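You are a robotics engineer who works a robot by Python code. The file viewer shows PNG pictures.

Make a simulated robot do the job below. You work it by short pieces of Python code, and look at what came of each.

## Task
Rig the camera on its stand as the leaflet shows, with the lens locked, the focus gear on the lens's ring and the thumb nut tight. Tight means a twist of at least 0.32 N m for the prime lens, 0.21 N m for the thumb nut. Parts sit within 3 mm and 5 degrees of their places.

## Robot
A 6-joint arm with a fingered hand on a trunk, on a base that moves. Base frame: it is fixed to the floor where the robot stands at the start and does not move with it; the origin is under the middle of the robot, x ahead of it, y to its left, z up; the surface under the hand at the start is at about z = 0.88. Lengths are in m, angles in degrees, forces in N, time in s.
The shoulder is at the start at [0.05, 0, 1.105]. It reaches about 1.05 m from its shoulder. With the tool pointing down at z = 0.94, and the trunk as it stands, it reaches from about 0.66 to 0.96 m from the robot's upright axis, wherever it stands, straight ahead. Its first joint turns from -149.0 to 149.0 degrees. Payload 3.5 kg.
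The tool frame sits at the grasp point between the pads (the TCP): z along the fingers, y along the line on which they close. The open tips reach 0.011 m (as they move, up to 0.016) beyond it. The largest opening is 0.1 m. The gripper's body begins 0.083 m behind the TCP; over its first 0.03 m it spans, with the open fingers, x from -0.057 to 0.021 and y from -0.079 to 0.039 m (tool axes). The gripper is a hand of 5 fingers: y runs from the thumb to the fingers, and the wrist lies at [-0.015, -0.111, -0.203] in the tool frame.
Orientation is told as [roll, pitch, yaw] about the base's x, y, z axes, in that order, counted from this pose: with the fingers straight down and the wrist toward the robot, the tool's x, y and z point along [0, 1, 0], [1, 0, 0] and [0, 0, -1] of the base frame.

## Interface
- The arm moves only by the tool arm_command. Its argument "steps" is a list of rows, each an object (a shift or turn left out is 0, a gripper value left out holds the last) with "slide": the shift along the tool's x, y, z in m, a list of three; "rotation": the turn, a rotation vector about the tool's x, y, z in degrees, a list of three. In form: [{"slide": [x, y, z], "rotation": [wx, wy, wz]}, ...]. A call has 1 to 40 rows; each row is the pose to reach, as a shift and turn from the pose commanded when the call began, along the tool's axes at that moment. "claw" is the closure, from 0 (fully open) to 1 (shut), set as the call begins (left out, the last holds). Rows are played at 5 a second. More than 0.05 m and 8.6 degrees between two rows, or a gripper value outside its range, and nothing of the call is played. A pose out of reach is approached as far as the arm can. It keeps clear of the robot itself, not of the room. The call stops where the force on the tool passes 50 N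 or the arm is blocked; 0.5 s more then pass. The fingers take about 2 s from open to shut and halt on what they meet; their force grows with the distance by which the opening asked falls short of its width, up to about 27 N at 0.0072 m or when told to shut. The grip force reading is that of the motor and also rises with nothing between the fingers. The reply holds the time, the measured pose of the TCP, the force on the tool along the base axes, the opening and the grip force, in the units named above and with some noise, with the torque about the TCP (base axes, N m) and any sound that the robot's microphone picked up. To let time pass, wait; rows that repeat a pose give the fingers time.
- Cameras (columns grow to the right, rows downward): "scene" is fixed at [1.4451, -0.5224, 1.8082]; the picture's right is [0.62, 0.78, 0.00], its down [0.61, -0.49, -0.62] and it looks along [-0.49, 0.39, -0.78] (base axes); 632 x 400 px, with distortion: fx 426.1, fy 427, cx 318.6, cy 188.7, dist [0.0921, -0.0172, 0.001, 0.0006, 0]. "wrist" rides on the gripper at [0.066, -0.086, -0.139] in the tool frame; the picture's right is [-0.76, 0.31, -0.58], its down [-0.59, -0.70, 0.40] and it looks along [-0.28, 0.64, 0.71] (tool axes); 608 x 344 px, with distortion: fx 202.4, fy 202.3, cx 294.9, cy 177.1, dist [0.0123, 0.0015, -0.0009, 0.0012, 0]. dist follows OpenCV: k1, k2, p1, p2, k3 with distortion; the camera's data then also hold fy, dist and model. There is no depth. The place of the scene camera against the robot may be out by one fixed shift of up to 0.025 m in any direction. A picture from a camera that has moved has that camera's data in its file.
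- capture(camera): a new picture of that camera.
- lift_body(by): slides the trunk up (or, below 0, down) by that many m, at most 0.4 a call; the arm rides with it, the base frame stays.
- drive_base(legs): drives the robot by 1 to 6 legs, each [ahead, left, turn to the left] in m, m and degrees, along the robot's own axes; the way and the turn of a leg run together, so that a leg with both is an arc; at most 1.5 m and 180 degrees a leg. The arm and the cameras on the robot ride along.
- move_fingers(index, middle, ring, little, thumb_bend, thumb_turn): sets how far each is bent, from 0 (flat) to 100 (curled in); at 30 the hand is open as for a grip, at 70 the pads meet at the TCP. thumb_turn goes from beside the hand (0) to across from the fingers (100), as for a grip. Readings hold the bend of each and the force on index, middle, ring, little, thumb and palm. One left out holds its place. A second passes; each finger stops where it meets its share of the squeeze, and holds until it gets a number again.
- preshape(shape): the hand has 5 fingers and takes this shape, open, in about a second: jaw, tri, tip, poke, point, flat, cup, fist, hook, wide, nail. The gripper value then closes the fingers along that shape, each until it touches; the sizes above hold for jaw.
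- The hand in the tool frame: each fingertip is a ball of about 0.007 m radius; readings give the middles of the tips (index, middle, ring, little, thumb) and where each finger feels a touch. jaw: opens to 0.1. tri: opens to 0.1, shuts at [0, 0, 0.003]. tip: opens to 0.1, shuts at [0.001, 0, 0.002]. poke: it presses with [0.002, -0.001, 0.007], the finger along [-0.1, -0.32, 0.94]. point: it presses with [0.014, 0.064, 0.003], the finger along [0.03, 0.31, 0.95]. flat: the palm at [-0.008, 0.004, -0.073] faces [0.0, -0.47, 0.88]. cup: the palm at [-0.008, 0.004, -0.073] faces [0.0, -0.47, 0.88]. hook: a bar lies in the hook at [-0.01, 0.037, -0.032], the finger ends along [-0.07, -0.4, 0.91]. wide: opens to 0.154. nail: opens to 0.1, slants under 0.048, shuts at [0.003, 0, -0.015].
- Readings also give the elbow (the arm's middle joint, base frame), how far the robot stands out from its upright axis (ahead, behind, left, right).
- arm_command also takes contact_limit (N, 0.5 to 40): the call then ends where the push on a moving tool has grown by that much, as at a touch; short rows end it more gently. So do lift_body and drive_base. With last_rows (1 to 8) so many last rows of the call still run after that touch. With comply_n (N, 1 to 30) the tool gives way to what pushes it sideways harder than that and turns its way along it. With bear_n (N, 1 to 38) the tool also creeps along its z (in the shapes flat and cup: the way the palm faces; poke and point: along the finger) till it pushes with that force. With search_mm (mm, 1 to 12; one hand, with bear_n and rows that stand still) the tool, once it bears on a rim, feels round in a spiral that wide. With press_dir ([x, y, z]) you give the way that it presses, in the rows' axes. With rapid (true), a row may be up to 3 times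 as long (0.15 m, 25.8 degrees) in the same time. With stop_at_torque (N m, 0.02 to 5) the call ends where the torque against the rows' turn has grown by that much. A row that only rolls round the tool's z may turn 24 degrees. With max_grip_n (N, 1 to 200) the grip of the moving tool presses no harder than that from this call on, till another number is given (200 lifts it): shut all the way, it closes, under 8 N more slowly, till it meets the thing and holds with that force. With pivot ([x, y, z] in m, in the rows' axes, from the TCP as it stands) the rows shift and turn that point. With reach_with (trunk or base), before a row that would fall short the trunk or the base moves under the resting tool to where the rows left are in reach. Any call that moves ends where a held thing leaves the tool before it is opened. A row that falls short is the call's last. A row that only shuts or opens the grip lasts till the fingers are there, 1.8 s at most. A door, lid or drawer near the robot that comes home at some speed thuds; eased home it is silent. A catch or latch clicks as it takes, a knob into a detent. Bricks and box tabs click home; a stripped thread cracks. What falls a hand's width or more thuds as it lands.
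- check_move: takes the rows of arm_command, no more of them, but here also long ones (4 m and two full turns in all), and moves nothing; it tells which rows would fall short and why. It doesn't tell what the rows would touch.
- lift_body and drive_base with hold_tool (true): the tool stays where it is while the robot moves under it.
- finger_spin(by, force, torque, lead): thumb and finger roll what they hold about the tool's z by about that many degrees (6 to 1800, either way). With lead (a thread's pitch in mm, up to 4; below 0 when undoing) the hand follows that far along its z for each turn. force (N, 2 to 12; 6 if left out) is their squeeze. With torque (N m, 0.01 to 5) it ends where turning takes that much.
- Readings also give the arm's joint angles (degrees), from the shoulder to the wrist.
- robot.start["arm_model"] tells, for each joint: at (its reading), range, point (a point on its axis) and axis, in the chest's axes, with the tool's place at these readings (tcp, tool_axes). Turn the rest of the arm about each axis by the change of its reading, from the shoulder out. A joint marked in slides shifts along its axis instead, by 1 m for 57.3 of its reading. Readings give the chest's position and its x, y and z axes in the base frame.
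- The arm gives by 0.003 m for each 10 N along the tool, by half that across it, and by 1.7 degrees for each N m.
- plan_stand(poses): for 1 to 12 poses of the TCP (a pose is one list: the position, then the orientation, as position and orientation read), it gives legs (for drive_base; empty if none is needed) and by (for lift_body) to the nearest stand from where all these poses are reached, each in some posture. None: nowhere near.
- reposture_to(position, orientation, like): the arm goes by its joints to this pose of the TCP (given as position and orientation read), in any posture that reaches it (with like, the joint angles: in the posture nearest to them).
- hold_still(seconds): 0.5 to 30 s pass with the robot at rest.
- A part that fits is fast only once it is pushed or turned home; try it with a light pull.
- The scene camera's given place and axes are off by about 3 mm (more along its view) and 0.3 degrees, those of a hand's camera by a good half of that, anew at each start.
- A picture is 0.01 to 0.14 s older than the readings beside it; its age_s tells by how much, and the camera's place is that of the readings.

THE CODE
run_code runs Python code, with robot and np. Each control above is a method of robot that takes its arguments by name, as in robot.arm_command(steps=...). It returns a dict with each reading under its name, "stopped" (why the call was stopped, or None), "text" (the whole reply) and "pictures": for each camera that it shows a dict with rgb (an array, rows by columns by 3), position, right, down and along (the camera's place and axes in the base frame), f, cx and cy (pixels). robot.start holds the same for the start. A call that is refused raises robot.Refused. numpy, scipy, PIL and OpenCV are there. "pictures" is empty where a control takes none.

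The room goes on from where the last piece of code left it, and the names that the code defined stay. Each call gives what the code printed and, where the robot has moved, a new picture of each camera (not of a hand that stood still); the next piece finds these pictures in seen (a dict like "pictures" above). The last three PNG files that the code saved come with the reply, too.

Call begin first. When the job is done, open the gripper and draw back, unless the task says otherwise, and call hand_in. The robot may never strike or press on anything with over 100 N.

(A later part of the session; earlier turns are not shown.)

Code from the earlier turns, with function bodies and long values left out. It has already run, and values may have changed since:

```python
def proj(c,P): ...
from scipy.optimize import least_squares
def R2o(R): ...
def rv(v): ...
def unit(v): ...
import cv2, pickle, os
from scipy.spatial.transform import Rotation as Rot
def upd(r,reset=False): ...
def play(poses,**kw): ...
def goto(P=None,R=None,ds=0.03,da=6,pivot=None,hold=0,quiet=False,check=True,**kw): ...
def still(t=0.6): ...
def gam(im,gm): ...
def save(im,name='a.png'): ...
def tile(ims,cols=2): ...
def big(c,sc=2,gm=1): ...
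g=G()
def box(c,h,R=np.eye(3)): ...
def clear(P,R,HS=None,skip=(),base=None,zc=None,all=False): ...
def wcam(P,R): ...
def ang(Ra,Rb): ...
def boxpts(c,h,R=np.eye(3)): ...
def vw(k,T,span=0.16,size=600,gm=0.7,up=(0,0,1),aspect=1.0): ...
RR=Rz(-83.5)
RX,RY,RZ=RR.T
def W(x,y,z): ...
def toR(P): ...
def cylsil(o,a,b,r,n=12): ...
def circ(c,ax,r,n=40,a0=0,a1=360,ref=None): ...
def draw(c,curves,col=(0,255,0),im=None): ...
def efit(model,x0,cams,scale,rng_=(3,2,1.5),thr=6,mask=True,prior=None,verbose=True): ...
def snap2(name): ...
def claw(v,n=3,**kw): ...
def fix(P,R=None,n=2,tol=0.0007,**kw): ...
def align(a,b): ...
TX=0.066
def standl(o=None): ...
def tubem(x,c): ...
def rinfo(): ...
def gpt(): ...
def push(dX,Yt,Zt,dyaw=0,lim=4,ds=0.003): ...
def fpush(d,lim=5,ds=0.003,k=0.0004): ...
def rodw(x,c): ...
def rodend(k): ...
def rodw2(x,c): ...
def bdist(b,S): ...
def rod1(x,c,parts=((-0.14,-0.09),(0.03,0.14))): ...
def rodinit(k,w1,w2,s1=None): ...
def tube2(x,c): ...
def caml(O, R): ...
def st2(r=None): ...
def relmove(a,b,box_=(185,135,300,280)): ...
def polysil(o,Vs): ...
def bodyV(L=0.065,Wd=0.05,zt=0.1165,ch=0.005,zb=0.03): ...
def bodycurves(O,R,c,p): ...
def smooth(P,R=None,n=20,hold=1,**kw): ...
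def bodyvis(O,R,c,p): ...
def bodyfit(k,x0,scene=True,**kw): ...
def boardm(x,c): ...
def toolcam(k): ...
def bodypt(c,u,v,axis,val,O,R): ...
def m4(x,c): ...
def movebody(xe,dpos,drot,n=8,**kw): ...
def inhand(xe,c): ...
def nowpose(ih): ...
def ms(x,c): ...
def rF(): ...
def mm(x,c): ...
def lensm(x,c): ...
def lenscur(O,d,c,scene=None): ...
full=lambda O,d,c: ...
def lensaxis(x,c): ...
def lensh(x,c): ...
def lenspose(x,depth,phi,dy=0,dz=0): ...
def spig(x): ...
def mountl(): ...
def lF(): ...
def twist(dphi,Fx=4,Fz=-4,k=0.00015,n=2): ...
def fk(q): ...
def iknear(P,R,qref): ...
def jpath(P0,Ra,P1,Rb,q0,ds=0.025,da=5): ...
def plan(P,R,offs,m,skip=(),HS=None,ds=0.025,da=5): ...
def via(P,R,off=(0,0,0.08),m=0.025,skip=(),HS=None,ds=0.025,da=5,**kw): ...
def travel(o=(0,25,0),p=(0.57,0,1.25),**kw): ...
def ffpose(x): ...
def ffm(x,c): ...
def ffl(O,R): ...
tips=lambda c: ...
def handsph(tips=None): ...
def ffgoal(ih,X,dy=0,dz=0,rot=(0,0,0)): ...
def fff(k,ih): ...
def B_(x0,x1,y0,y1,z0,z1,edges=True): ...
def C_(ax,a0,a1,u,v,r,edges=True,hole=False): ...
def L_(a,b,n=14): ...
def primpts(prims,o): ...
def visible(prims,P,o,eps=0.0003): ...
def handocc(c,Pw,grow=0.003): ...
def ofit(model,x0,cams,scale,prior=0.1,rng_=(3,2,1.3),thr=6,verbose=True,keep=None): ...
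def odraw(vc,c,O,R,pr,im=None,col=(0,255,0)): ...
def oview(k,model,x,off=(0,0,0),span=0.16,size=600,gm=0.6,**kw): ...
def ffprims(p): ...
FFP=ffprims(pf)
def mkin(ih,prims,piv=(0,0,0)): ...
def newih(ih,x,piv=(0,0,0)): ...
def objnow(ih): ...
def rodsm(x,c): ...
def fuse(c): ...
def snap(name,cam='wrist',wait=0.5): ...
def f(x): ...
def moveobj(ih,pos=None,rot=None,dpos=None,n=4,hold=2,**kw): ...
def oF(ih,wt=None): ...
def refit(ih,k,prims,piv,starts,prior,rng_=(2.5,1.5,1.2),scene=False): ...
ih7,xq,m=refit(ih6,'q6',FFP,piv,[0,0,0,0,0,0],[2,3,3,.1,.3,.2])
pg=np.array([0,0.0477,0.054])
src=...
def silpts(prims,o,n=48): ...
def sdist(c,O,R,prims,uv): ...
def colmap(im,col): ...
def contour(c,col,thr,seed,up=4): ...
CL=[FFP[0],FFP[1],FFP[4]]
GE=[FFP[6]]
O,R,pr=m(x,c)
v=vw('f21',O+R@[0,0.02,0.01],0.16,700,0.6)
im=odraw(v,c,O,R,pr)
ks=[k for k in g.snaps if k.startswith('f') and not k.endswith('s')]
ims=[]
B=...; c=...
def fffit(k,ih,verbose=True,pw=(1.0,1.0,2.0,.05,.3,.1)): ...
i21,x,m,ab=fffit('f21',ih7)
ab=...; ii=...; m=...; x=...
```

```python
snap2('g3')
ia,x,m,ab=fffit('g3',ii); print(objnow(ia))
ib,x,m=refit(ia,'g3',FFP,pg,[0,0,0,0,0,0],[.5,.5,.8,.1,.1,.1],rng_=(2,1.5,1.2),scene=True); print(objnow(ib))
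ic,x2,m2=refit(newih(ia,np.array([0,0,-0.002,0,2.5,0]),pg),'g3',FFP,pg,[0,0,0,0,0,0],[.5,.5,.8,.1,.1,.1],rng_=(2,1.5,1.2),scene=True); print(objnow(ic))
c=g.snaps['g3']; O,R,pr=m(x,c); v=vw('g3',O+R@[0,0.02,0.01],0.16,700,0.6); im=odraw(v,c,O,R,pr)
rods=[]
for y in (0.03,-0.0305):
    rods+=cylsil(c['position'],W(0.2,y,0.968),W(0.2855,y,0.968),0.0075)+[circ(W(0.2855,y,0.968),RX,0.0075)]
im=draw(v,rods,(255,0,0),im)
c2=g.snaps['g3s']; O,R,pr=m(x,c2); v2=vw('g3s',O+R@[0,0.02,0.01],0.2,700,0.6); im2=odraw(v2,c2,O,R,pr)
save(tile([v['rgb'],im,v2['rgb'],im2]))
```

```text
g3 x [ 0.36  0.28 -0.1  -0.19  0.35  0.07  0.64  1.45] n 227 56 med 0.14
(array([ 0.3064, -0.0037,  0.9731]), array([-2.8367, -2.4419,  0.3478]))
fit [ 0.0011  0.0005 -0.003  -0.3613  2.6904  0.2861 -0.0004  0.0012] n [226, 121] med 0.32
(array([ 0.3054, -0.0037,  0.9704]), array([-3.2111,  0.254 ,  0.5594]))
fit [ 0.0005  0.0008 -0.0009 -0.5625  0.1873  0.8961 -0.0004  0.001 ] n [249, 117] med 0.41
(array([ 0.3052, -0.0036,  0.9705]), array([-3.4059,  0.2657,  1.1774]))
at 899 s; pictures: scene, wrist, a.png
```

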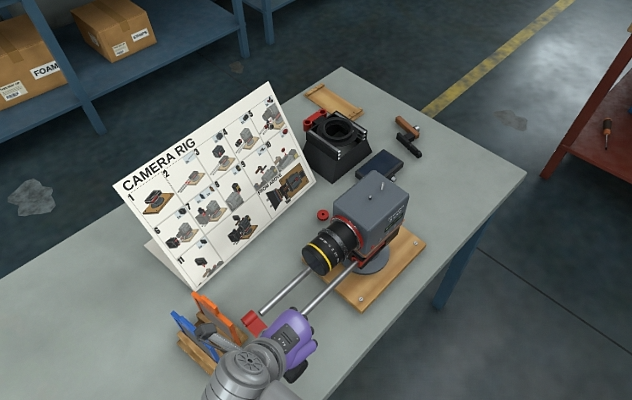

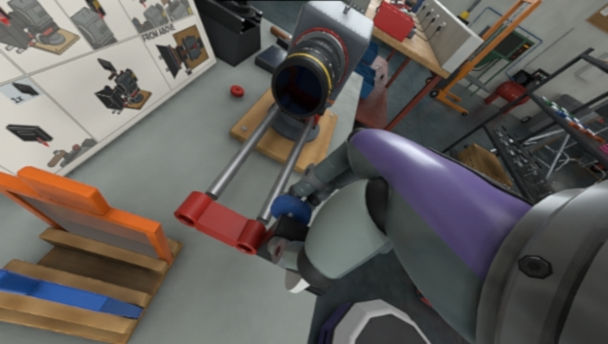

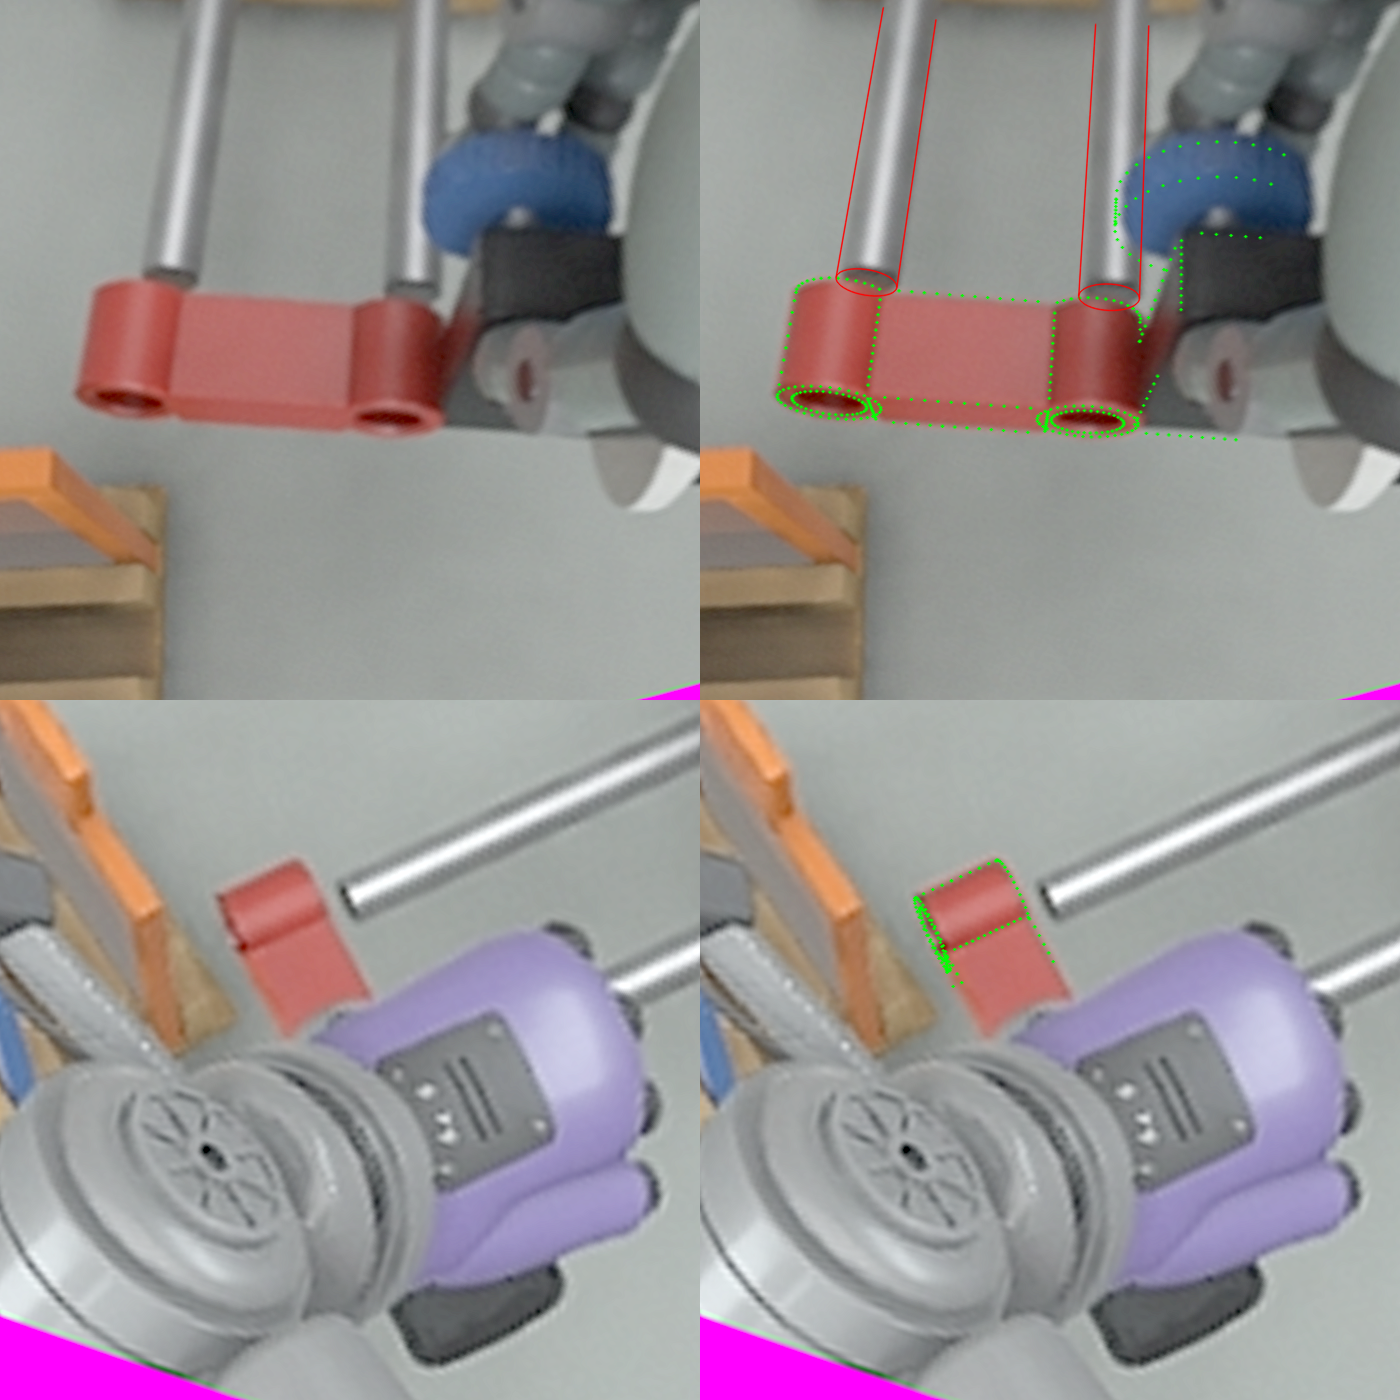

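```python
def ffmeas(k,ih,show_=True):
    ia,x,m,ab=fffit(k,ih,verbose=False,pw=(1.0,1.0,3.0,.05,1.0,.1))
    c=g.snaps[k]; O,R,pr=m(x,c)
    xr=efit(rodsm2,[0,0,0.0075],[c],[.001,.001,.0002],rng_=(3,2,1.5),verbose=False,mask=False)
    out=[]
    for y,dy in((0.03,xr[0]),(-0.03,xr[1])):
        out.append(toR(O+R@np.array([-0.0133,y,0]))-np.array([0.285,y+dy,ZR]))
    print(k,'near',(out[0]*1e3).round(1),'far',(out[1]*1e3).round(1),'rot',objnow(ia)[1].round(1),'rods',(xr*1e3).round(1))
    if show_:
        v=vw(k,O+R@[-0.005,0.005,0.0],0.11,700,0.6,aspect=0.7); im=odraw(v,c,O,R,pr); im=draw(v,rodsm2(xr,c),(255,0,0),im); save(tile([v['rgb'],im]))
    return ia,out
ZR=0.969
def rodsm2(x,c):
    out=[]
    for y,dy,t0,t1 in((0.03,x[0],0.74,0.82),(-0.03,x[1],0.7,0.96)):
        a=W(TX,y+dy,ZR);b=W(0.2855,y+dy,ZR)
        if y>0: out+=cylsil(c['position'],a+(b-a)*0.93,a+(b-a)*0.975,x[2],6)+cylsil(c['position'],a+(b-a)*0.62,a+(b-a)*0.75,x[2],10)
        else: out+=cylsil(c['position'],a+(b-a)*t0,a+(b-a)*t1,x[2],14)
    return out
ih10=ib
moveobj(ih10,pos=(0.3025,0.0008,0.969),rot=(0,0,3),n=6); still(0.6); snap('g4'); oF(ih10)
ih11,o_=ffmeas('g4',ih10)
```

```text
obj [0.3021 0.0013 0.9693] [-0.1 -0.2  3. ] F [-0.2 -0.5 -3.2] T [-0.16 -0.01  0.03] fing 28.9  
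g4 near [ 2.8 -2.1  0.4] far [ 6.5 -1.7  3.2] rot [-2.6 -4.2  3.7] rods [0.8 0.5 7.3]
at 902 s; pictures: scene, wrist, a.png
```

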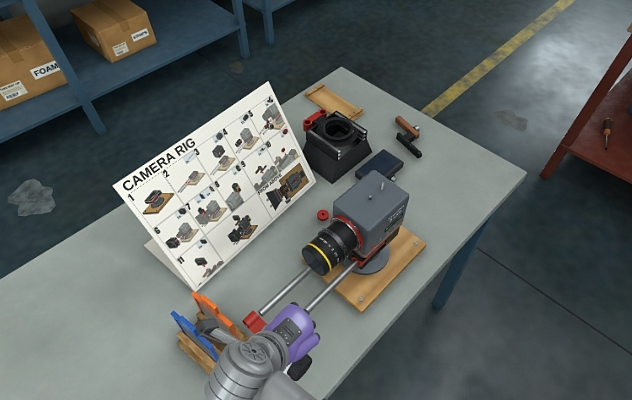

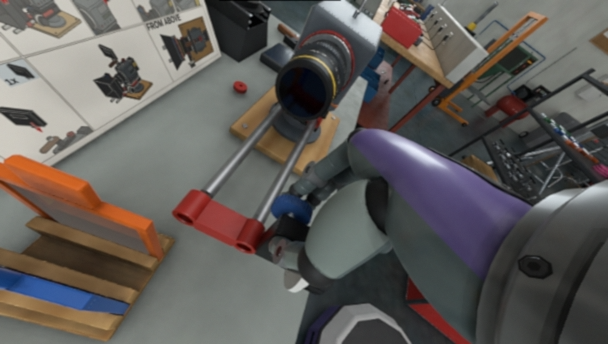

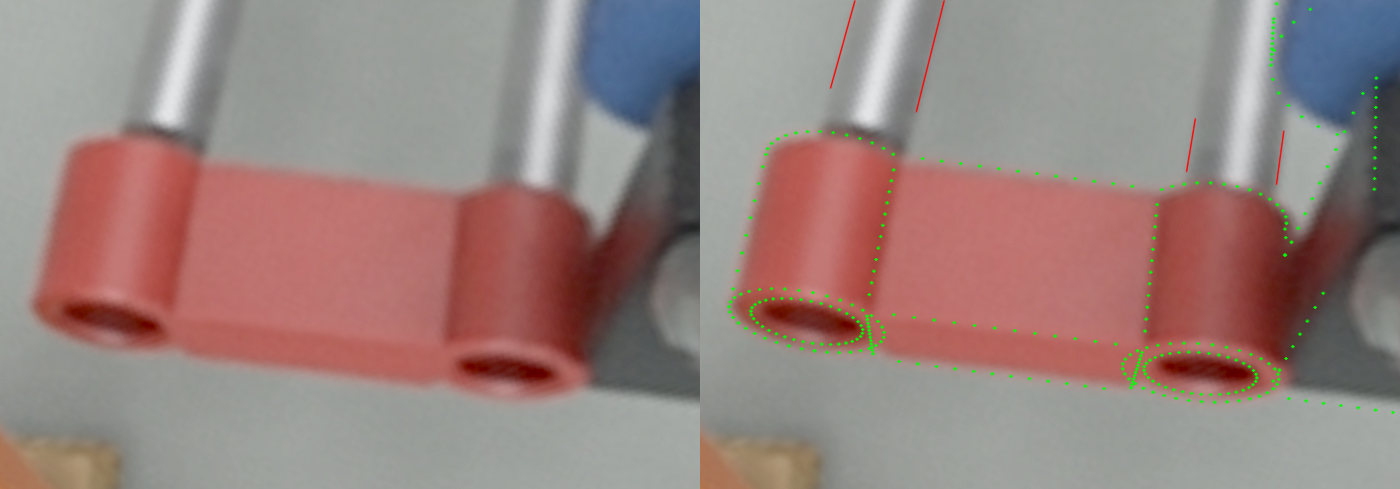

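```python
def midih(a,b,t=0.5):
    w=Rot.from_matrix(a[1].T@b[1]).as_rotvec(degrees=True); return a[0]*(1-t)+b[0]*t,a[1]@rv(w*t)
ih12=midih(ih10,ih11); print(objnow(ih12))
def bores(ih):
    O=g.P+g.R@ih[0]; R=g.R@ih[1]; return [(toR(O+R@np.array([-0.0133,y,0]))*1e3).round(1) for y in(0.03,-0.03)]
print(bores(ih12))
moveobj(ih12,pos=(0.3025,0.0018,0.969),rot=(0,0,3),n=5); still(0.5); oF(ih12); print(bores(ih12))
for i in range(3):
    r=goto(g.cP-RX*0.003,ds=0.001,hold=2,contact_limit=1.2,quiet=True); still(0.5); F,T=oF(ih12); print(bores(ih12))
    if F[0]>0.7: break
snap('g5'); _=ffmeas('g5',ih12)
```

```text
(array([0.3025, 0.0005, 0.9705]), array([-1.344 , -2.1864,  3.3161]))
[array([287.5,  29.6, 969.3]), array([291. , -30.2, 970.8])]
obj [0.3042 0.0002 0.9679] [-0.1  0.   3.2] F [ 0.1  0.5 -3.3] T [-0.22  0.01 -0.01] fing 30.1  
[array([289.3,  29.4, 967.9]), array([292.6, -30.5, 967.9])]
obj [ 0.3004 -0.0006  0.9692] [-0.1  0.   3.3] F [-0.2  0.4 -3.3] T [-0.23 -0.02  0.  ] fing 30.9  
[array([285.4,  28.6, 969.2]), array([288.9, -31.3, 969.2])]
t 907.1 P [1.1808, -0.4011, 1.0288] o [10.9, -2.7, 99.1] F [-0.6, -1.1, -3.3] T [-0.03, 0.06, 0.01] w 0.019 gf 15.3 stop: stopped in row 4: the force on the tool changed by as much as was asked; the commanded pose now lies on the row's line, as far along as the tool got
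   > touch: [[0.0086, 0.009, 0.0029], [-0.0104, 0.0099, 0.0043], -, -, [-0.0015, -0.0206, 0.0035]]
   > joints allow a turn about the tool's z of: [60.0, -230.0]
   > stopped in row 4: the force on the tool changed by as much as was asked; the commanded pose now lies on the row's line, as far along as the tool got
obj [0.2987 0.0014 0.9694] [ 0.  -0.1  3.3] F [ 1.1  0.4 -3.2] T [-0.22 -0.03 -0.05] fing 31.1  
[array([283.7,  30.6, 969.4]), array([287.2, -29.3, 969.4])]
g5 near [-1.2 -1.   0.1] far [ 1.8 -0.6  1.6] rot [-1.3 -2.4  2.9] rods [0.6 0.3 7.3]
at 908 s; pictures: scene, wrist, a.png
```

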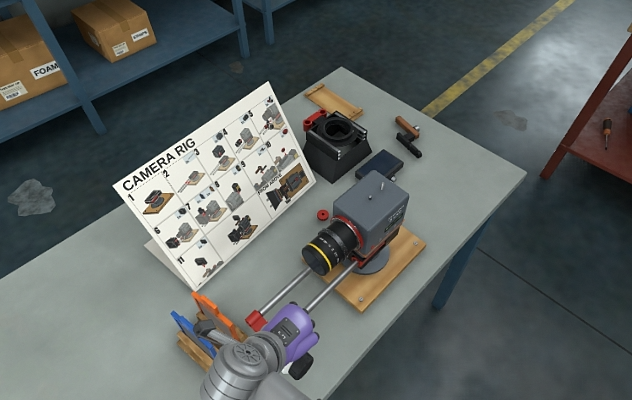

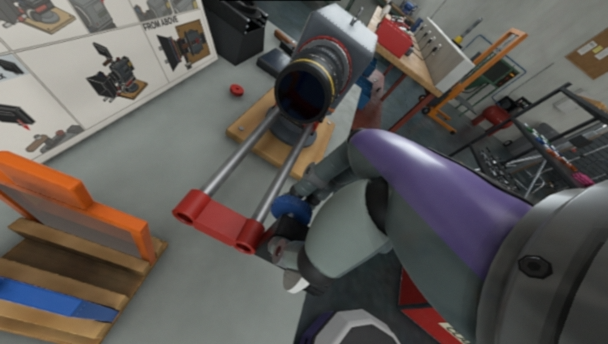

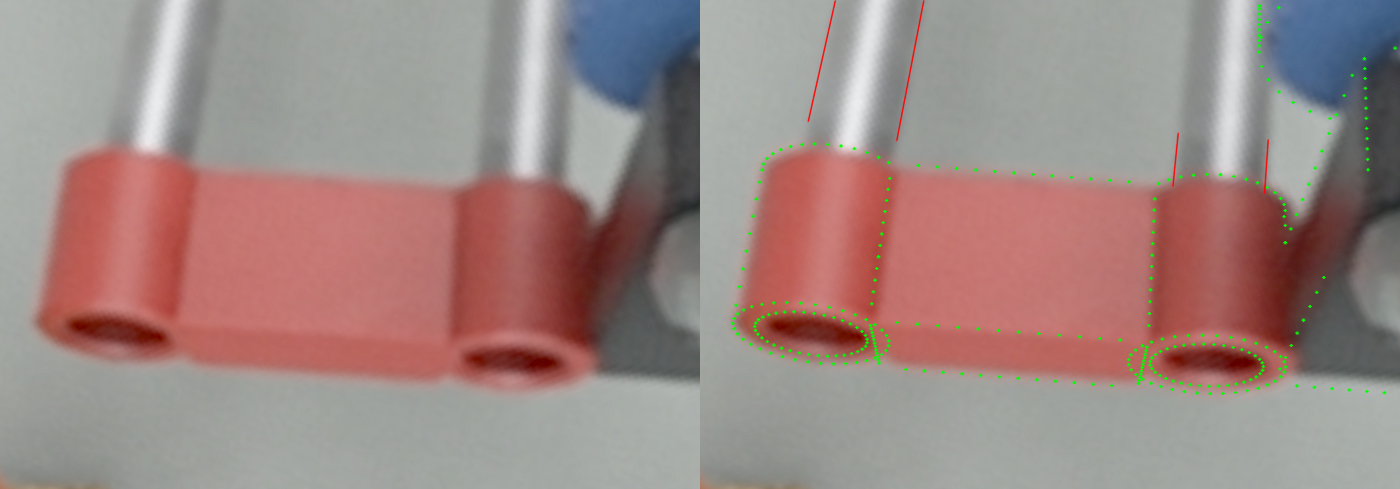

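```python
def step(d,hold=3,**kw):
    P=g.cP+RR@np.array(d,float); r=play([(P,g.cR)]*(hold+1),**kw); 
    F=RR.T@np.array(r.get('mean force',r['contact_force'])); return F
P0=g.cP.copy()
for dz in [-0.001]*4:
    F=step([0,0,dz]); print((toR(g.cP)-toR(P0)).round(4),bores(ih12)[0],F.round(2),np.round(RR.T@g.r['torque'],2))
    if F[0]<0.35: break
```

```text
[ 0.     0.    -0.001] [281.9  30.2 967. ] [ 0.69 -0.16 -3.38] [-0.04  0.01  0.01]
[ 0.     0.    -0.002] [283.5  30.6 967.1] [-0.11 -0.28 -3.28] [-0.03  0.01 -0.03]
at 910 s; pictures: scene, wrist
```

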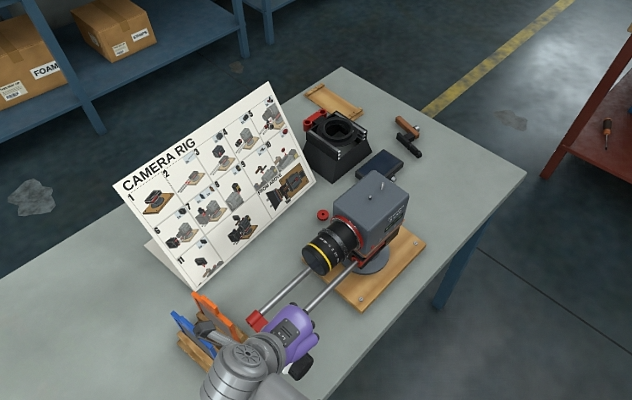

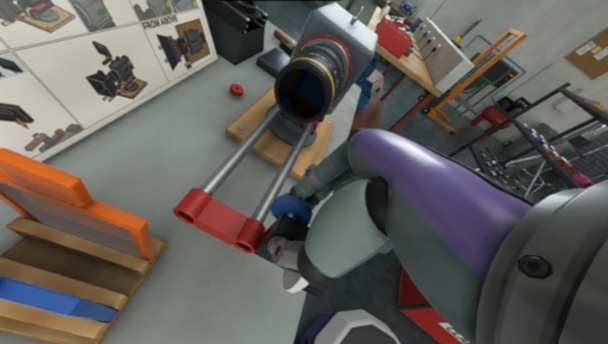

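```python
for i in range(8):
    F=step([-0.001,0,0]); print((toR(g.cP)-toR(P0)).round(4),bores(ih12),F.round(2),np.round(RR.T@g.r['torque'],2))
    if F[0]>1.2: break
snap('g6'); _=ffmeas('g6',ih12); oF(ih12)
```

```text
[-0.001  0.    -0.002] [array([282.7,  31. , 967.2]), array([286.2, -28.9, 967.2])] [ 0.02  0.07 -3.83] [-0.   -0.01  0.02]
[-0.002  0.    -0.002] [array([281.5,  30.5, 968.2]), array([284.9, -29.4, 968.2])] [ 0.27  0.19 -3.27] [ 0.01 -0.02  0.01]
[-0.003  0.    -0.002] [array([280.4,  31.1, 966.3]), array([283.8, -28.8, 966.3])] [-0.34  0.11 -3.76] [-0.04  0.02  0.05]
[-0.004  0.    -0.002] [array([280.6,  32.7, 967.4]), array([284.1, -27.2, 967.4])] [-0.24 -0.17 -3.48] [-0.02 -0.01 -0.05]
[-0.005  0.    -0.002] [array([277.2,  31.5, 967.2]), array([280.6, -28.4, 967.2])] [ 0.16  0.25 -3.87] [-0.03  0.   -0.02]
[-0.006  0.    -0.002] [array([277.2,  31.5, 967.2]), array([280.6, -28.4, 967.2])] [ 0.07  0.06 -3.86] [-0.03  0.02  0.05]
[-0.007  0.    -0.002] [array([277.2,  32.2, 966.6]), array([280.6, -27.7, 966.6])] [ 0.59  0.25 -3.73] [0.01 0.01 0.01]
[-0.008  0.    -0.002] [array([275.4,  31.4, 967.5]), array([278.9, -28.5, 967.5])] [ 0.09  0.14 -4.35] [-0.02  0.02  0.01]
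g6 near [-10.   -0.3  -2. ] far [-8.3 -0.5 -1. ] rot [-0.9 -1.7  1.7] rods [0.6 0.8 7.3]
obj [0.2903 0.0023 0.9671] [-0.   0.   3.3] F [ 0.2 -0.  -4.1] T [-0.21  0.01  0.02] fing 28.9
at 918 s; pictures: scene, wrist, a.png
```

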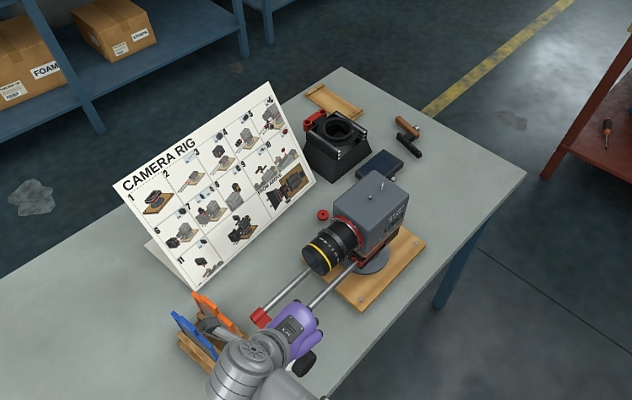

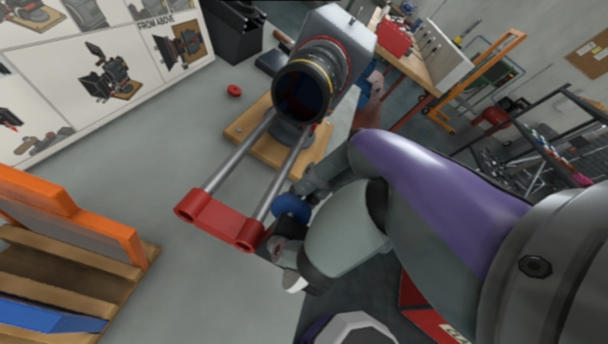

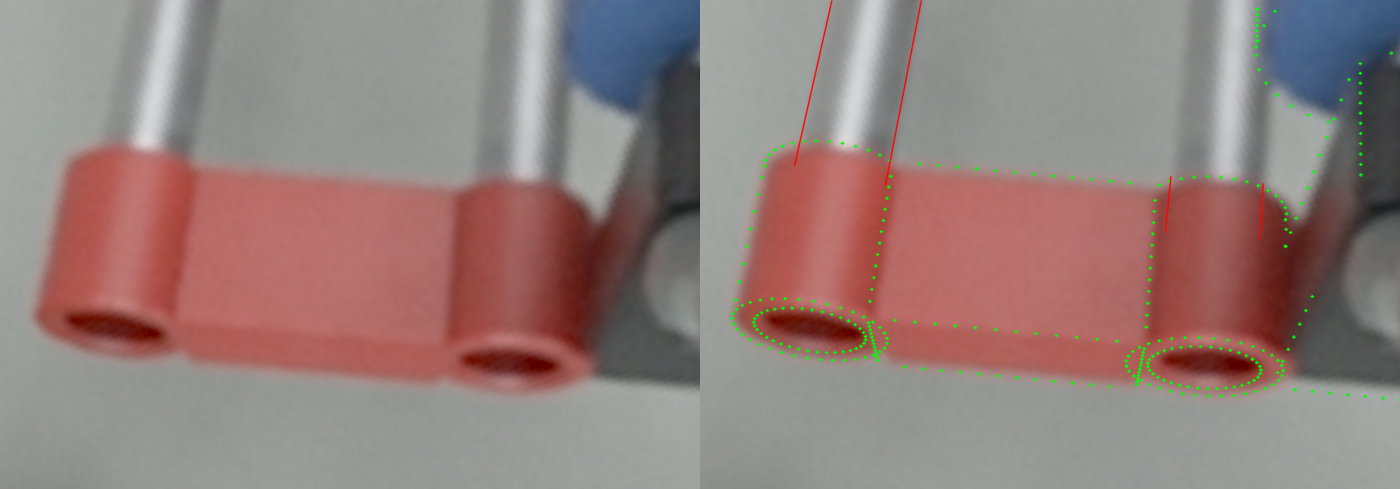

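```python
moveobj(ih12,rot=(0,0,1.2),dpos=(-0.002,0,-0.0005),n=3); oF(ih12)
for i in range(8):
    r=goto(g.cP-RX*0.005,ds=0.0025,hold=2,contact_limit=2.5,quiet=True); F,T=oF(ih12)
    if r['stopped'] or F[0]>2: break
snap2('g7'); ih13,_=ffmeas('g7',ih12); print(objnow(ih13))
```

```text
obj [0.2888 0.0016 0.9655] [-0.1  0.1  1.4] F [ 0.4 -0.  -3.5] T [-0.21  0.04 -0.02] fing 29.3  
obj [0.2839 0.0009 0.965 ] [-0.1  0.1  1.4] F [ 0.2  0.  -3.6] T [-0.18  0.02 -0.03] fing 29.4  
obj [0.2781 0.0015 0.9647] [-0.1  0.1  1.4] F [ 0.1 -0.  -3.7] T [-0.2   0.    0.01] fing 29.3  
obj [0.2734 0.0021 0.9669] [-0.1  0.1  1.5] F [ 0.1 -0.6 -4.1] T [-0.16  0.02 -0.02] fing 29.3  
obj [0.2687 0.0028 0.9665] [-0.1  0.1  1.5] F [-0.1 -0.2 -4.1] T [-0.24  0.    0.02] fing 29.6  
obj [0.2626 0.0025 0.9663] [-0.1  0.1  1.5] F [ 0.1  0.8 -4. ] T [-0.25  0.   -0.02] fing 29.2  
obj [0.2565 0.0015 0.9676] [-0.1  0.1  1.4] F [ 0.  -0.5 -4.3] T [-0.2  -0.05  0.03] fing 29.6  
obj [0.2517 0.0012 0.9672] [-0.1  0.1  1.4] F [-0.1 -0.7 -4. ] T [-0.18 -0.05  0.02] fing 29.6  
obj [0.2469 0.0017 0.968 ] [-0.1  0.1  1.5] F [ 0.6  0.  -3.9] T [-0.18  0.05 -0.02] fing 29.8  
g7 near [-52.3  -1.2  -2.1] far [-50.4  -1.5  -0.4] rot [-1.6 -1.1  1.9] rods [0.9 1.3 7.4]
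(array([0.2469, 0.0002, 0.968 ]), array([-1.6131, -1.1278,  1.8918]))
at 928 s; pictures: scene, wrist, a.png
```

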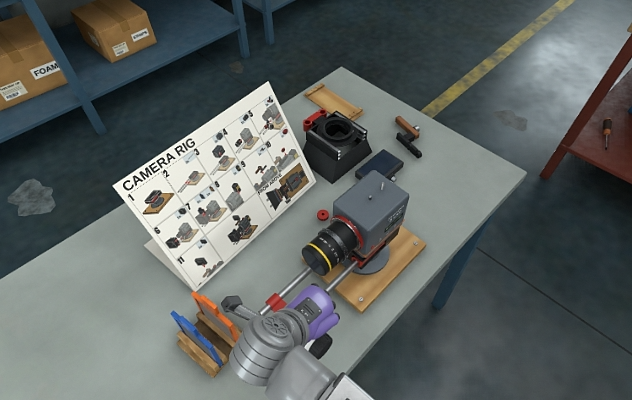

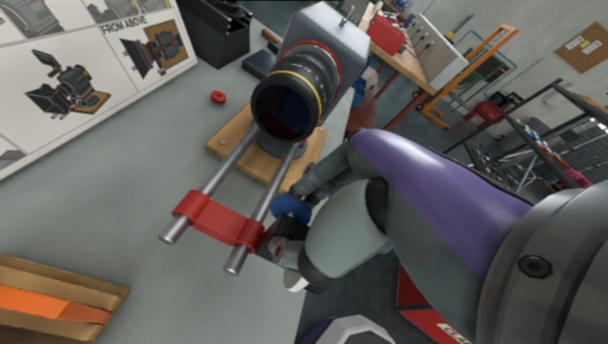

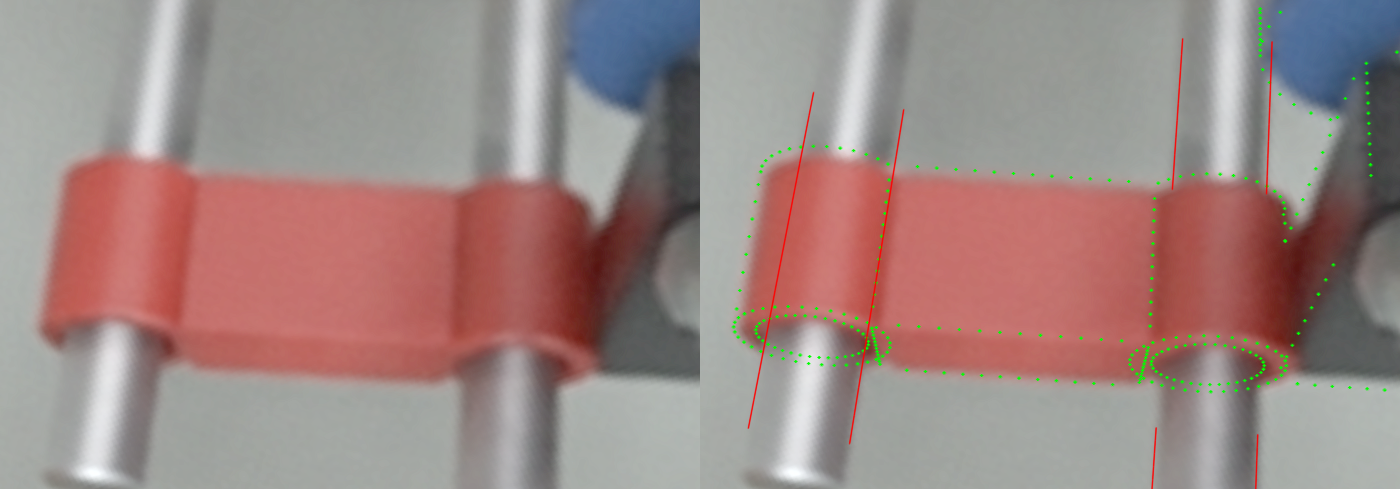

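```python
for i in range(4):
    F=step([0,0,-0.001]); oF(ih13)
    if F[2]>-1.8: break
print(g.r['gripper_width'])
claw(0.66,4); st2(); print(g.r['gripper_width'])
claw(0.5,4); st2(); print(g.r['gripper_width'],g.r['fingertips'])
snap('g8'); 
up_=-g.R[:,2]
goto(g.cP+up_*0.03,ds=0.008,contact_limit=3,hold=1); st2()
goto(g.cP+np.array([0,0,0.06])+RX*0.01,ds=0.02,hold=1)
snap2('g9')
```

```text
obj [0.2465 0.0008 0.9669] [-1.7 -1.1  1.8] F [ 0.1 -0.2 -3.7] T [-0.19  0.01 -0.01] fing 30.5  
obj [0.2465 0.0003 0.9667] [-1.7 -1.1  1.8] F [-0.1  0.2 -3.6] T [-0.19  0.01 -0.01] fing 31.9  
obj [0.2474 0.0002 0.9667] [-1.7 -1.1  1.8] F [ 0.4 -0.  -2.8] T [-0.23  0.06 -0.03] fing 32.0  
obj [ 0.2475 -0.      0.9664] [-1.7 -1.1  1.8] F [ 0.3  1.3 -0.6] T [-0.14  0.04 -0.05] fing 32.0  
0.0213
933.1 [ 1.1748 -0.3513  1.0219] [0.27, -0.24, 0.1] [-0.02, 0.0, -0.01] [0.0, 0.0, 0.0, 0.0, 1.2, 0.0] [None, None, None, None, 0.0045]
0.0329
934.5 [ 1.1748 -0.3509  1.0219] [0.18, -0.24, 0.06] [0.0, 0.04, 0.02] [0.1, 0.1, 0.0, 0.0, 0.0, 0.0] []
0.0534 [[0.0091, 0.0323, 0.0043], [-0.0092, 0.0316, 0.0034], [-0.0232, -0.0168, -0.041], [-0.0332, -0.0166, -0.0486], [-0.0006, -0.033, 0.0029]]
t 936.8 P [1.1824, -0.3534, 1.0515] o [10.9, -2.9, 97.2] F [0.8, 0.3, 0.4] T [-0.01, 0.01, -0.03] w 0.0534 gf 0.0 stop: None
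   > joints allow a turn about the tool's z of: [50.0, -230.0]
936.8 [ 1.1824 -0.3534  1.0515] [0.8, 0.3, 0.4] [-0.01, 0.01, -0.03] [0.0, 0.0, 0.0, 0.0, 0.1, 0.1] []
t 938.4 P [1.1831, -0.3641, 1.1126] o [10.9, -2.9, 97.2] F [-0.2, 0.0, -0.3] T [-0.02, -0.02, 0.01] w 0.0534 gf 0.1 stop: None
   > joints allow a turn about the tool's z of: [40.0, -220.0]
at 939 s; pictures: scene, wrist
```

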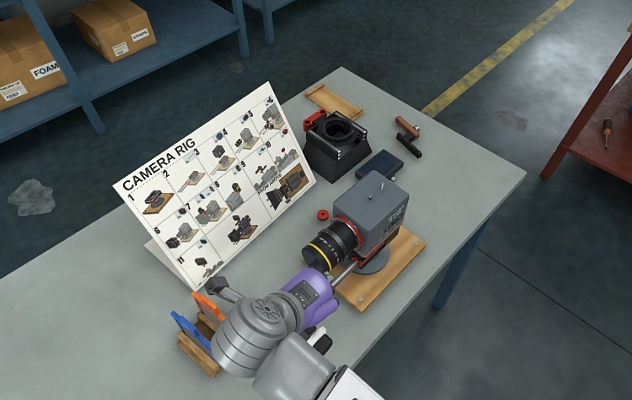

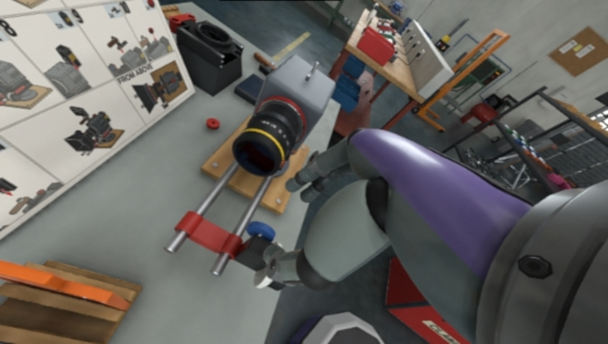

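```python
goto(g.cP+np.array([0,0,0.04])+RX*0.02,quiet=True)
upd(robot.preshape(shape='poke')); print(g.r['fingertips'],g.r['bend'])
HS=handsph(); tip=np.array(g.r['fingertips'][0])
def ffobs(X):
    return {'ffblk':box(W(X+0.004,0.0595,0.968+0.027),[0.0095,0.019,0.032],RR),'ffknob':box(W(X+0.0035,0.096,0.968+0.018),[0.03,0.016,0.03],RR),'ffgear':box(W(X-0.0125,0.048,0.968+0.054),[0.004,0.02,0.02],RR)}
res=[]
rng=np.random.default_rng(0)
obs0=dict(g.obs)
fd=unit([-0.1,-0.32,0.94])
for el in (25,32,40,48):
  for az in (-25,-12,0,12,25):
    d=RR@np.array([-np.cos(np.radians(el))*np.cos(np.radians(az)),-np.cos(np.radians(el))*np.sin(np.radians(az)),-np.sin(np.radians(el))])
    Ra=align(fd,d)
    for ro in range(0,360,15):
        R=rv(d*ro)@Ra; ok=True; cl=9; qs=[]
        for X in (0.247,0.18,0.122):
            P=W(X+0.0133+0.007,0.004,0.966)-R@tip; q=iknear(P,R,np.array(g.r['joint angles']))
            if q is None: ok=False;break
            g.obs={**obs0,**ffobs(X)}; dd=clear(P,R,HS); qs.append(q)
            if dd[0]<cl: cl,who=dd
        if ok: res.append((round(cl,4),who,el,az,ro,qs[0],qs[-1],R))
g.obs=obs0
res.sort(key=lambda a:-a[0])
for a in res[:14]: print(a[:7],np.round(R2o(a[7])))
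```

```text
[[0.0018, 0.0075, 0.0007], [-0.0095, -0.0105, -0.028], [-0.0238, -0.0132, -0.0329], [-0.0382, -0.0131, -0.0403], [0.0099, 0.0012, -0.0369]] [71.0, 88.0, 89.0, 90.0, 100.0, 95.0]
(-0.011, 'lens', 25, 25, 90, array([ -3.1,  88.9,   0. ,  14.1,  -1.7, -64.9, -93.9]), array([   6.7,   88.9,    0. ,   14.6,    2.7,  -65. , -104.8])) [-30.  37. -97.]
(-0.0114, 'rod2', 25, 12, 165, array([ -12. ,   69.5,    0. ,   10.3, -120.4,  -48.5,   79. ]), array([  -0.4,   69.3,    0. ,    9.8, -131.4,  -39.8,   88.5])) [ -66.  -38. -157.]
(-0.0117, 'rod2', 40, 0, 165, array([ -15.5,   72.8,    0. ,   12.8, -100.7,  -64.5,   79.8]), array([  -4.8,   72.4,    0. ,   11.8, -105.5,  -54.6,   83. ])) [-45. -45. 172.]
(-0.0119, 'lens', 25, 12, 75, array([ -4.5,  88.7,   0. ,  14.2,  -8.2, -63.5, -76.5]), array([  5.4,  88.7,   0. ,  14.5,  -3.5, -62.5, -87.4])) [ -33.   35. -112.]
(-0.012, 'lens', 25, -25, 15, array([ -7.3,  88.7,   0. ,  16.9, -23.2, -74.1, -34.7]), array([  2. ,  88.7,   0. ,  16.9, -20.7, -70.7, -43.7])) [ -33.   34. -150.]
(-0.0121, 'rod2', 32, 0, 150, array([ -14.7,   72.2,    0. ,   12. , -104.3,  -58.5,   71.3]), array([  -3.8,   71.8,    0. ,   11.1, -110.3,  -48.6,   75.6])) [ -57.  -39. -174.]
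(-0.0123, 'lens', 25, 0, 90, array([ -8.4,  83.4,   0. ,  10.7, -39.7, -41.1, -23.4]), array([  2.4,  83.4,   0. ,  10.6, -29.5, -34.9, -37.8])) [ -53.   11. -147.]
(-0.0123, 'rod2', 48, 0, 180, array([-15.8,  74.2,   0. ,  13.2, -94.9, -67.6,  84.7]), array([ -5.3,  73.7,   0. ,  12.2, -98.6, -57.6,  86.5])) [-32. -46. 158.]
(-0.0124, 'rod2', 25, 0, 150, array([ -15.1,   70.1,    0. ,   12.8, -111.8,  -63.7,   73.5]), array([  -4.3,   69.6,    0. ,   11.9, -118.5,  -54.6,   79.1])) [ -67.  -41. -170.]
(-0.0124, 'rod2', 40, 12, 195, array([ -14.4,   70.8,    0. ,   11.8, -109.2,  -60.3,   91.5]), array([  -3.3,   70.4,    0. ,   11. , -115.9,  -50.8,   96.8])) [-42. -52. 176.]
(-0.0127, 'rod2', 32, 12, 180, array([ -13.4,   69.6,    0. ,   11.2, -116.3,  -55.8,   87. ]), array([  -2. ,   69.3,    0. ,   10.6, -124.9,  -46.8,   94.4])) [ -57.  -48. -169.]
(-0.0127, 'rod2', 48, 12, 210, array([ -14.8,   72.6,    0. ,   12. , -101.2,  -61.4,   92.7]), array([  -3.8,   72.2,    0. ,   11.1, -106.4,  -51.3,   96.2])) [-29. -51. 162.]
(-0.0128, 'ffblk', 48, 12, 195, array([-12.3,  74. ,   0. ,  10. , -98.6, -46.5,  81.7]), array([  -0.8,   73.8,    0. ,    9.5, -104.6,  -35.8,   85.4])) [-35. -42. 178.]
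(-0.013, 'rod2', 40, 25, 255, array([ -16.6,   69. ,    0. ,   16. , -109.4,  -84.7,  119. ]), array([  -6.4,   68.4,    0. ,   14.9, -113.8,  -76.2,  123. ])) [ 14. -68. 111.]
at 941 s; pictures: scene, wrist
```

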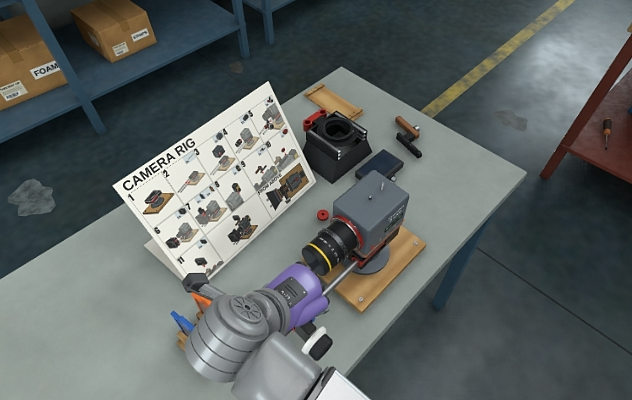

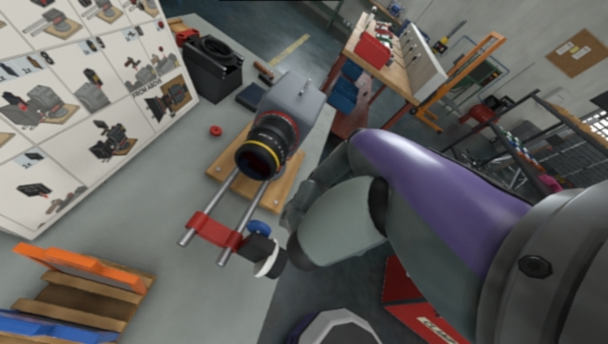

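```python
upd(robot.preshape(shape='point')); print(g.r['fingertips'],g.r['bend'])
tip=np.array(g.r['fingertips'][0]); HS=handsph()
fd=unit([0.03,0.31,0.95])
def search(py,pz,els,azs):
  res=[]
  for el in els:
   for az in azs:
    d=RR@np.array([-np.cos(np.radians(el))*np.cos(np.radians(az)),-np.cos(np.radians(el))*np.sin(np.radians(az)),-np.sin(np.radians(el))])
    Ra=align(fd,d)
    for ro in range(0,360,15):
        R=rv(d*ro)@Ra; ok=True; cl=9; qs=[]
        for X in (0.247,0.18,0.122):
            P=W(X+0.0133+0.007,py,pz)-R@tip; q=iknear(P,R,np.array(g.r['joint angles']))
            if q is None: ok=False;break
            o_=ffobs(X)
            if py>0.03: o_.pop('ffblk')
            g.obs={**obs0,**o_}; dd=clear(P,R,HS); qs.append(q)
            if dd[0]<cl: cl,who=dd
        if ok: res.append((round(cl,4),who,el,az,ro,qs[0],qs[-1],R))
  g.obs=obs0; res.sort(key=lambda a:-a[0])
  for a in res[:6]: print(a[:7],np.round(R2o(a[7])))
  return res
r1=search(0.002,0.967,(30,38,45,52),(-25,-12,0,12,25)); print()
r2=search(0.055,0.980,(20,30,40,50),(0,12,25))
```

```text
[[0.0137, 0.066, -0.0054], [-0.0105, -0.0173, -0.0384], [-0.024, -0.0208, -0.0443], [-0.0364, -0.0175, -0.0486], [0.018, 0.0326, -0.0242]] [23.0, 96.0, 96.0, 96.0, 99.0, 58.0]
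(-0.0065, 'ffknob', 30, 25, 180, array([-18.5,  74.1,   0. ,  13.1, -82.3, -75.1,  88.4]), array([ -7.9,  73.6,   0. ,  11.8, -85. , -65. ,  87.8])) [-19. -40. 141.]
(-0.0066, 'rod2', 30, 25, 195, array([-19.2,  74. ,   0. ,  14.6, -81.2, -80.6, 102.6]), array([ -9.1,  73.4,   0. ,  13.2, -83.8, -70.9, 101.8])) [ -3. -42. 122.]
(-0.0074, 'rod2', 30, 0, 135, array([-19. ,  77.9,   0. ,  16.4, -74.4, -90.5,  60.8]), array([ -9.5,  77.5,   0. ,  14.9, -76.3, -81.4,  58.8])) [-45. -25. 145.]
(-0.0074, 'rod2', 30, 12, 150, array([-18.7,  76.4,   0. ,  14.1, -78. , -80.9,  67.1]), array([ -8.6,  75.9,   0. ,  12.7, -80.1, -71.2,  65.7])) [-40. -30. 151.]
(-0.0075, 'rod2', 38, 25, 195, array([-18.7,  76.8,   0. ,  14.4, -72.7, -79.8, 100.2]), array([ -8.7,  76.4,   0. ,  13. , -74.4, -70.3,  97.8])) [ -0. -34. 120.]
(-0.0078, 'rod2', 30, 12, 165, array([-19.3,  75.5,   0. ,  15.6, -78.8, -86.2,  82.3]), array([ -9.5,  75. ,   0. ,  14.1, -81.1, -76.7,  81.2])) [-27. -37. 136.]

(0.0098, 'rod2', 20, 0, 150, array([-21.1,  73.7,   0. ,  15.5, -84.3, -99. ,  76. ]), array([-11.2,  73.1,   0. ,  13.8, -87.1, -89.5,  76. ])) [-43. -41. 138.]
(0.0098, 'rod2', 20, 0, 165, array([ -20.9,   73.1,    0. ,   17. ,  -84.3, -103.7,   90.8]), array([-11.4,  72.4,   0. ,  15.4, -87.1, -94.5,  90.8])) [-26. -49. 121.]
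(0.0098, 'rod2', 20, 12, 180, array([-21.1,  71.7,   0. ,  14.8, -87.4, -94.7,  98.4]), array([-10.9,  71. ,   0. ,  13.1, -90.6, -85. ,  99. ])) [-16. -51. 123.]
(0.0098, 'rod2', 30, 0, 150, array([-20.7,  77. ,   0. ,  14.8, -75.3, -96.5,  76.2]), array([-10.8,  76.4,   0. ,  13.2, -77.7, -87. ,  74.5])) [-34. -33. 132.]
(0.0098, 'rod2', 30, 0, 165, array([ -20.7,   76.3,    0. ,   16.4,  -75.3, -101.3,   91. ]), array([-11.2,  75.8,   0. ,  14.7, -77.8, -92.1,  89.4])) [-20. -40. 116.]
(0.0098, 'rod2', 30, 12, 180, array([-20.9,  75.2,   0. ,  14.2, -78. , -92.5,  97.2]), array([-10.8,  74.5,   0. ,  12.5, -80.6, -82.8,  96. ])) [-11. -41. 119.]
at 943 s; pictures: scene, wrist
```

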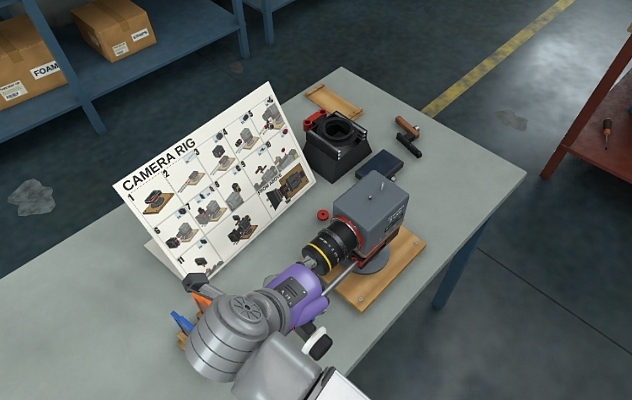

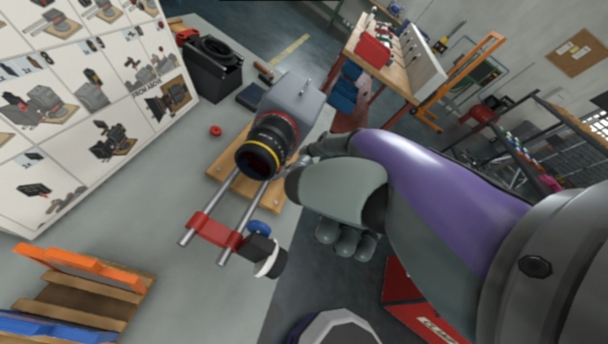

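```python
out=[]
for a in r2:
    if a[0]<0.008: continue
    R=a[7]; P=W(0.122+0.0203,0.055,0.980)-R@tip; c=wcam(P,R)
    uv=proj(c,np.array([W(0.11,0.04,1.035),W(0.135,-0.03,0.975),W(0.135,0.03,0.975)]))
    out.append((a[2],a[3],a[4],a[0],np.round(R2o(R)),toR(c['position']).round(3),uv.round().tolist(),round(ang(R,g.cR))))
for o in sorted(out,key=lambda o:o[-1])[:12]: print(o)
```

```text
(50, 12, 180, 0.0098, array([ -4., -22., 112.]), array([0.338, 0.046, 1.04 ]), [[340.0, 102.0], [247.0, 92.0], [287.0, 137.0]], 27)
(50, 0, 165, 0.0098, array([-11., -21., 111.]), array([0.338, 0.025, 1.036]), [[344.0, 104.0], [250.0, 84.0], [288.0, 135.0]], 30)
(40, 12, 180, 0.0098, array([ -7., -32., 115.]), array([0.346, 0.052, 1.005]), [[336.0, 107.0], [247.0, 94.0], [286.0, 138.0]], 36)
(40, 0, 165, 0.0098, array([-15., -30., 113.]), array([0.345, 0.028, 1.001]), [[339.0, 108.0], [250.0, 84.0], [287.0, 136.0]], 38)
(30, 12, 195, 0.0083, array([  6., -41., 100.]), array([0.346, 0.028, 0.981]), [[320.0, 103.0], [231.0, 108.0], [282.0, 143.0]], 39)
(30, 12, 180, 0.0098, array([-11., -41., 119.]), array([0.347, 0.056, 0.969]), [[331.0, 112.0], [245.0, 96.0], [285.0, 140.0]], 45)
(30, 0, 165, 0.0098, array([-20., -40., 116.]), array([0.345, 0.029, 0.965]), [[334.0, 113.0], [250.0, 84.0], [286.0, 136.0]], 47)
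(20, 12, 195, 0.0086, array([  7., -52., 100.]), array([0.343, 0.03 , 0.946]), [[315.0, 109.0], [230.0, 110.0], [281.0, 145.0]], 49)
(20, 12, 180, 0.0098, array([-16., -51., 123.]), array([0.342, 0.058, 0.933]), [[325.0, 118.0], [244.0, 98.0], [284.0, 141.0]], 55)
(20, 0, 165, 0.0098, array([-26., -49., 121.]), array([0.34 , 0.031, 0.929]), [[327.0, 118.0], [250.0, 84.0], [286.0, 137.0]], 56)
(30, 0, 150, 0.0098, array([-34., -33., 132.]), array([0.347, 0.06 , 0.962]), [[342.0, 125.0], [268.0, 78.0], [291.0, 134.0]], 56)
(20, 0, 150, 0.0098, array([-43., -41., 138.]), array([0.341, 0.062, 0.927]), [[336.0, 129.0], [268.0, 78.0], [290.0, 134.0]], 64)
at 943 s; pictures: none, as the robot has not moved
```

```python
a=[a for a in r2 if a[2:5]==(50,12,180)][0]; Rp=a[7]
g.obs={**obs0,**ffobs(0.247)}
Pp=W(0.247+0.0203+0.012,0.055,0.980)-Rp@tip
print(clear(Pp,Rp,all=True))
via(Pp,Rp,off=RX*0.02+np.array([0,0,0.05]),m=0.015); fix(Pp,Rp); snap2('h0'); st2(); print(toR(g.P+g.R@np.array(g.r['fingertips'][0])))
save(big(g.snaps['h0'],2,0.7))
```

```text
{'rod2': 0.01, 'ffblk': 0.011, 'ffknob': 0.016, 'ffgear': 0.038}
947.5 [ 1.2189 -0.4389  0.952 ] [-0.09, -0.08, 0.33] [0.02, -0.01, 0.01] [0.0, 0.1, 0.0, 0.0, 0.0, 0.1] []
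[0.2812 0.0557 0.9769]
at 948 s; pictures: scene, wrist, a.png
```

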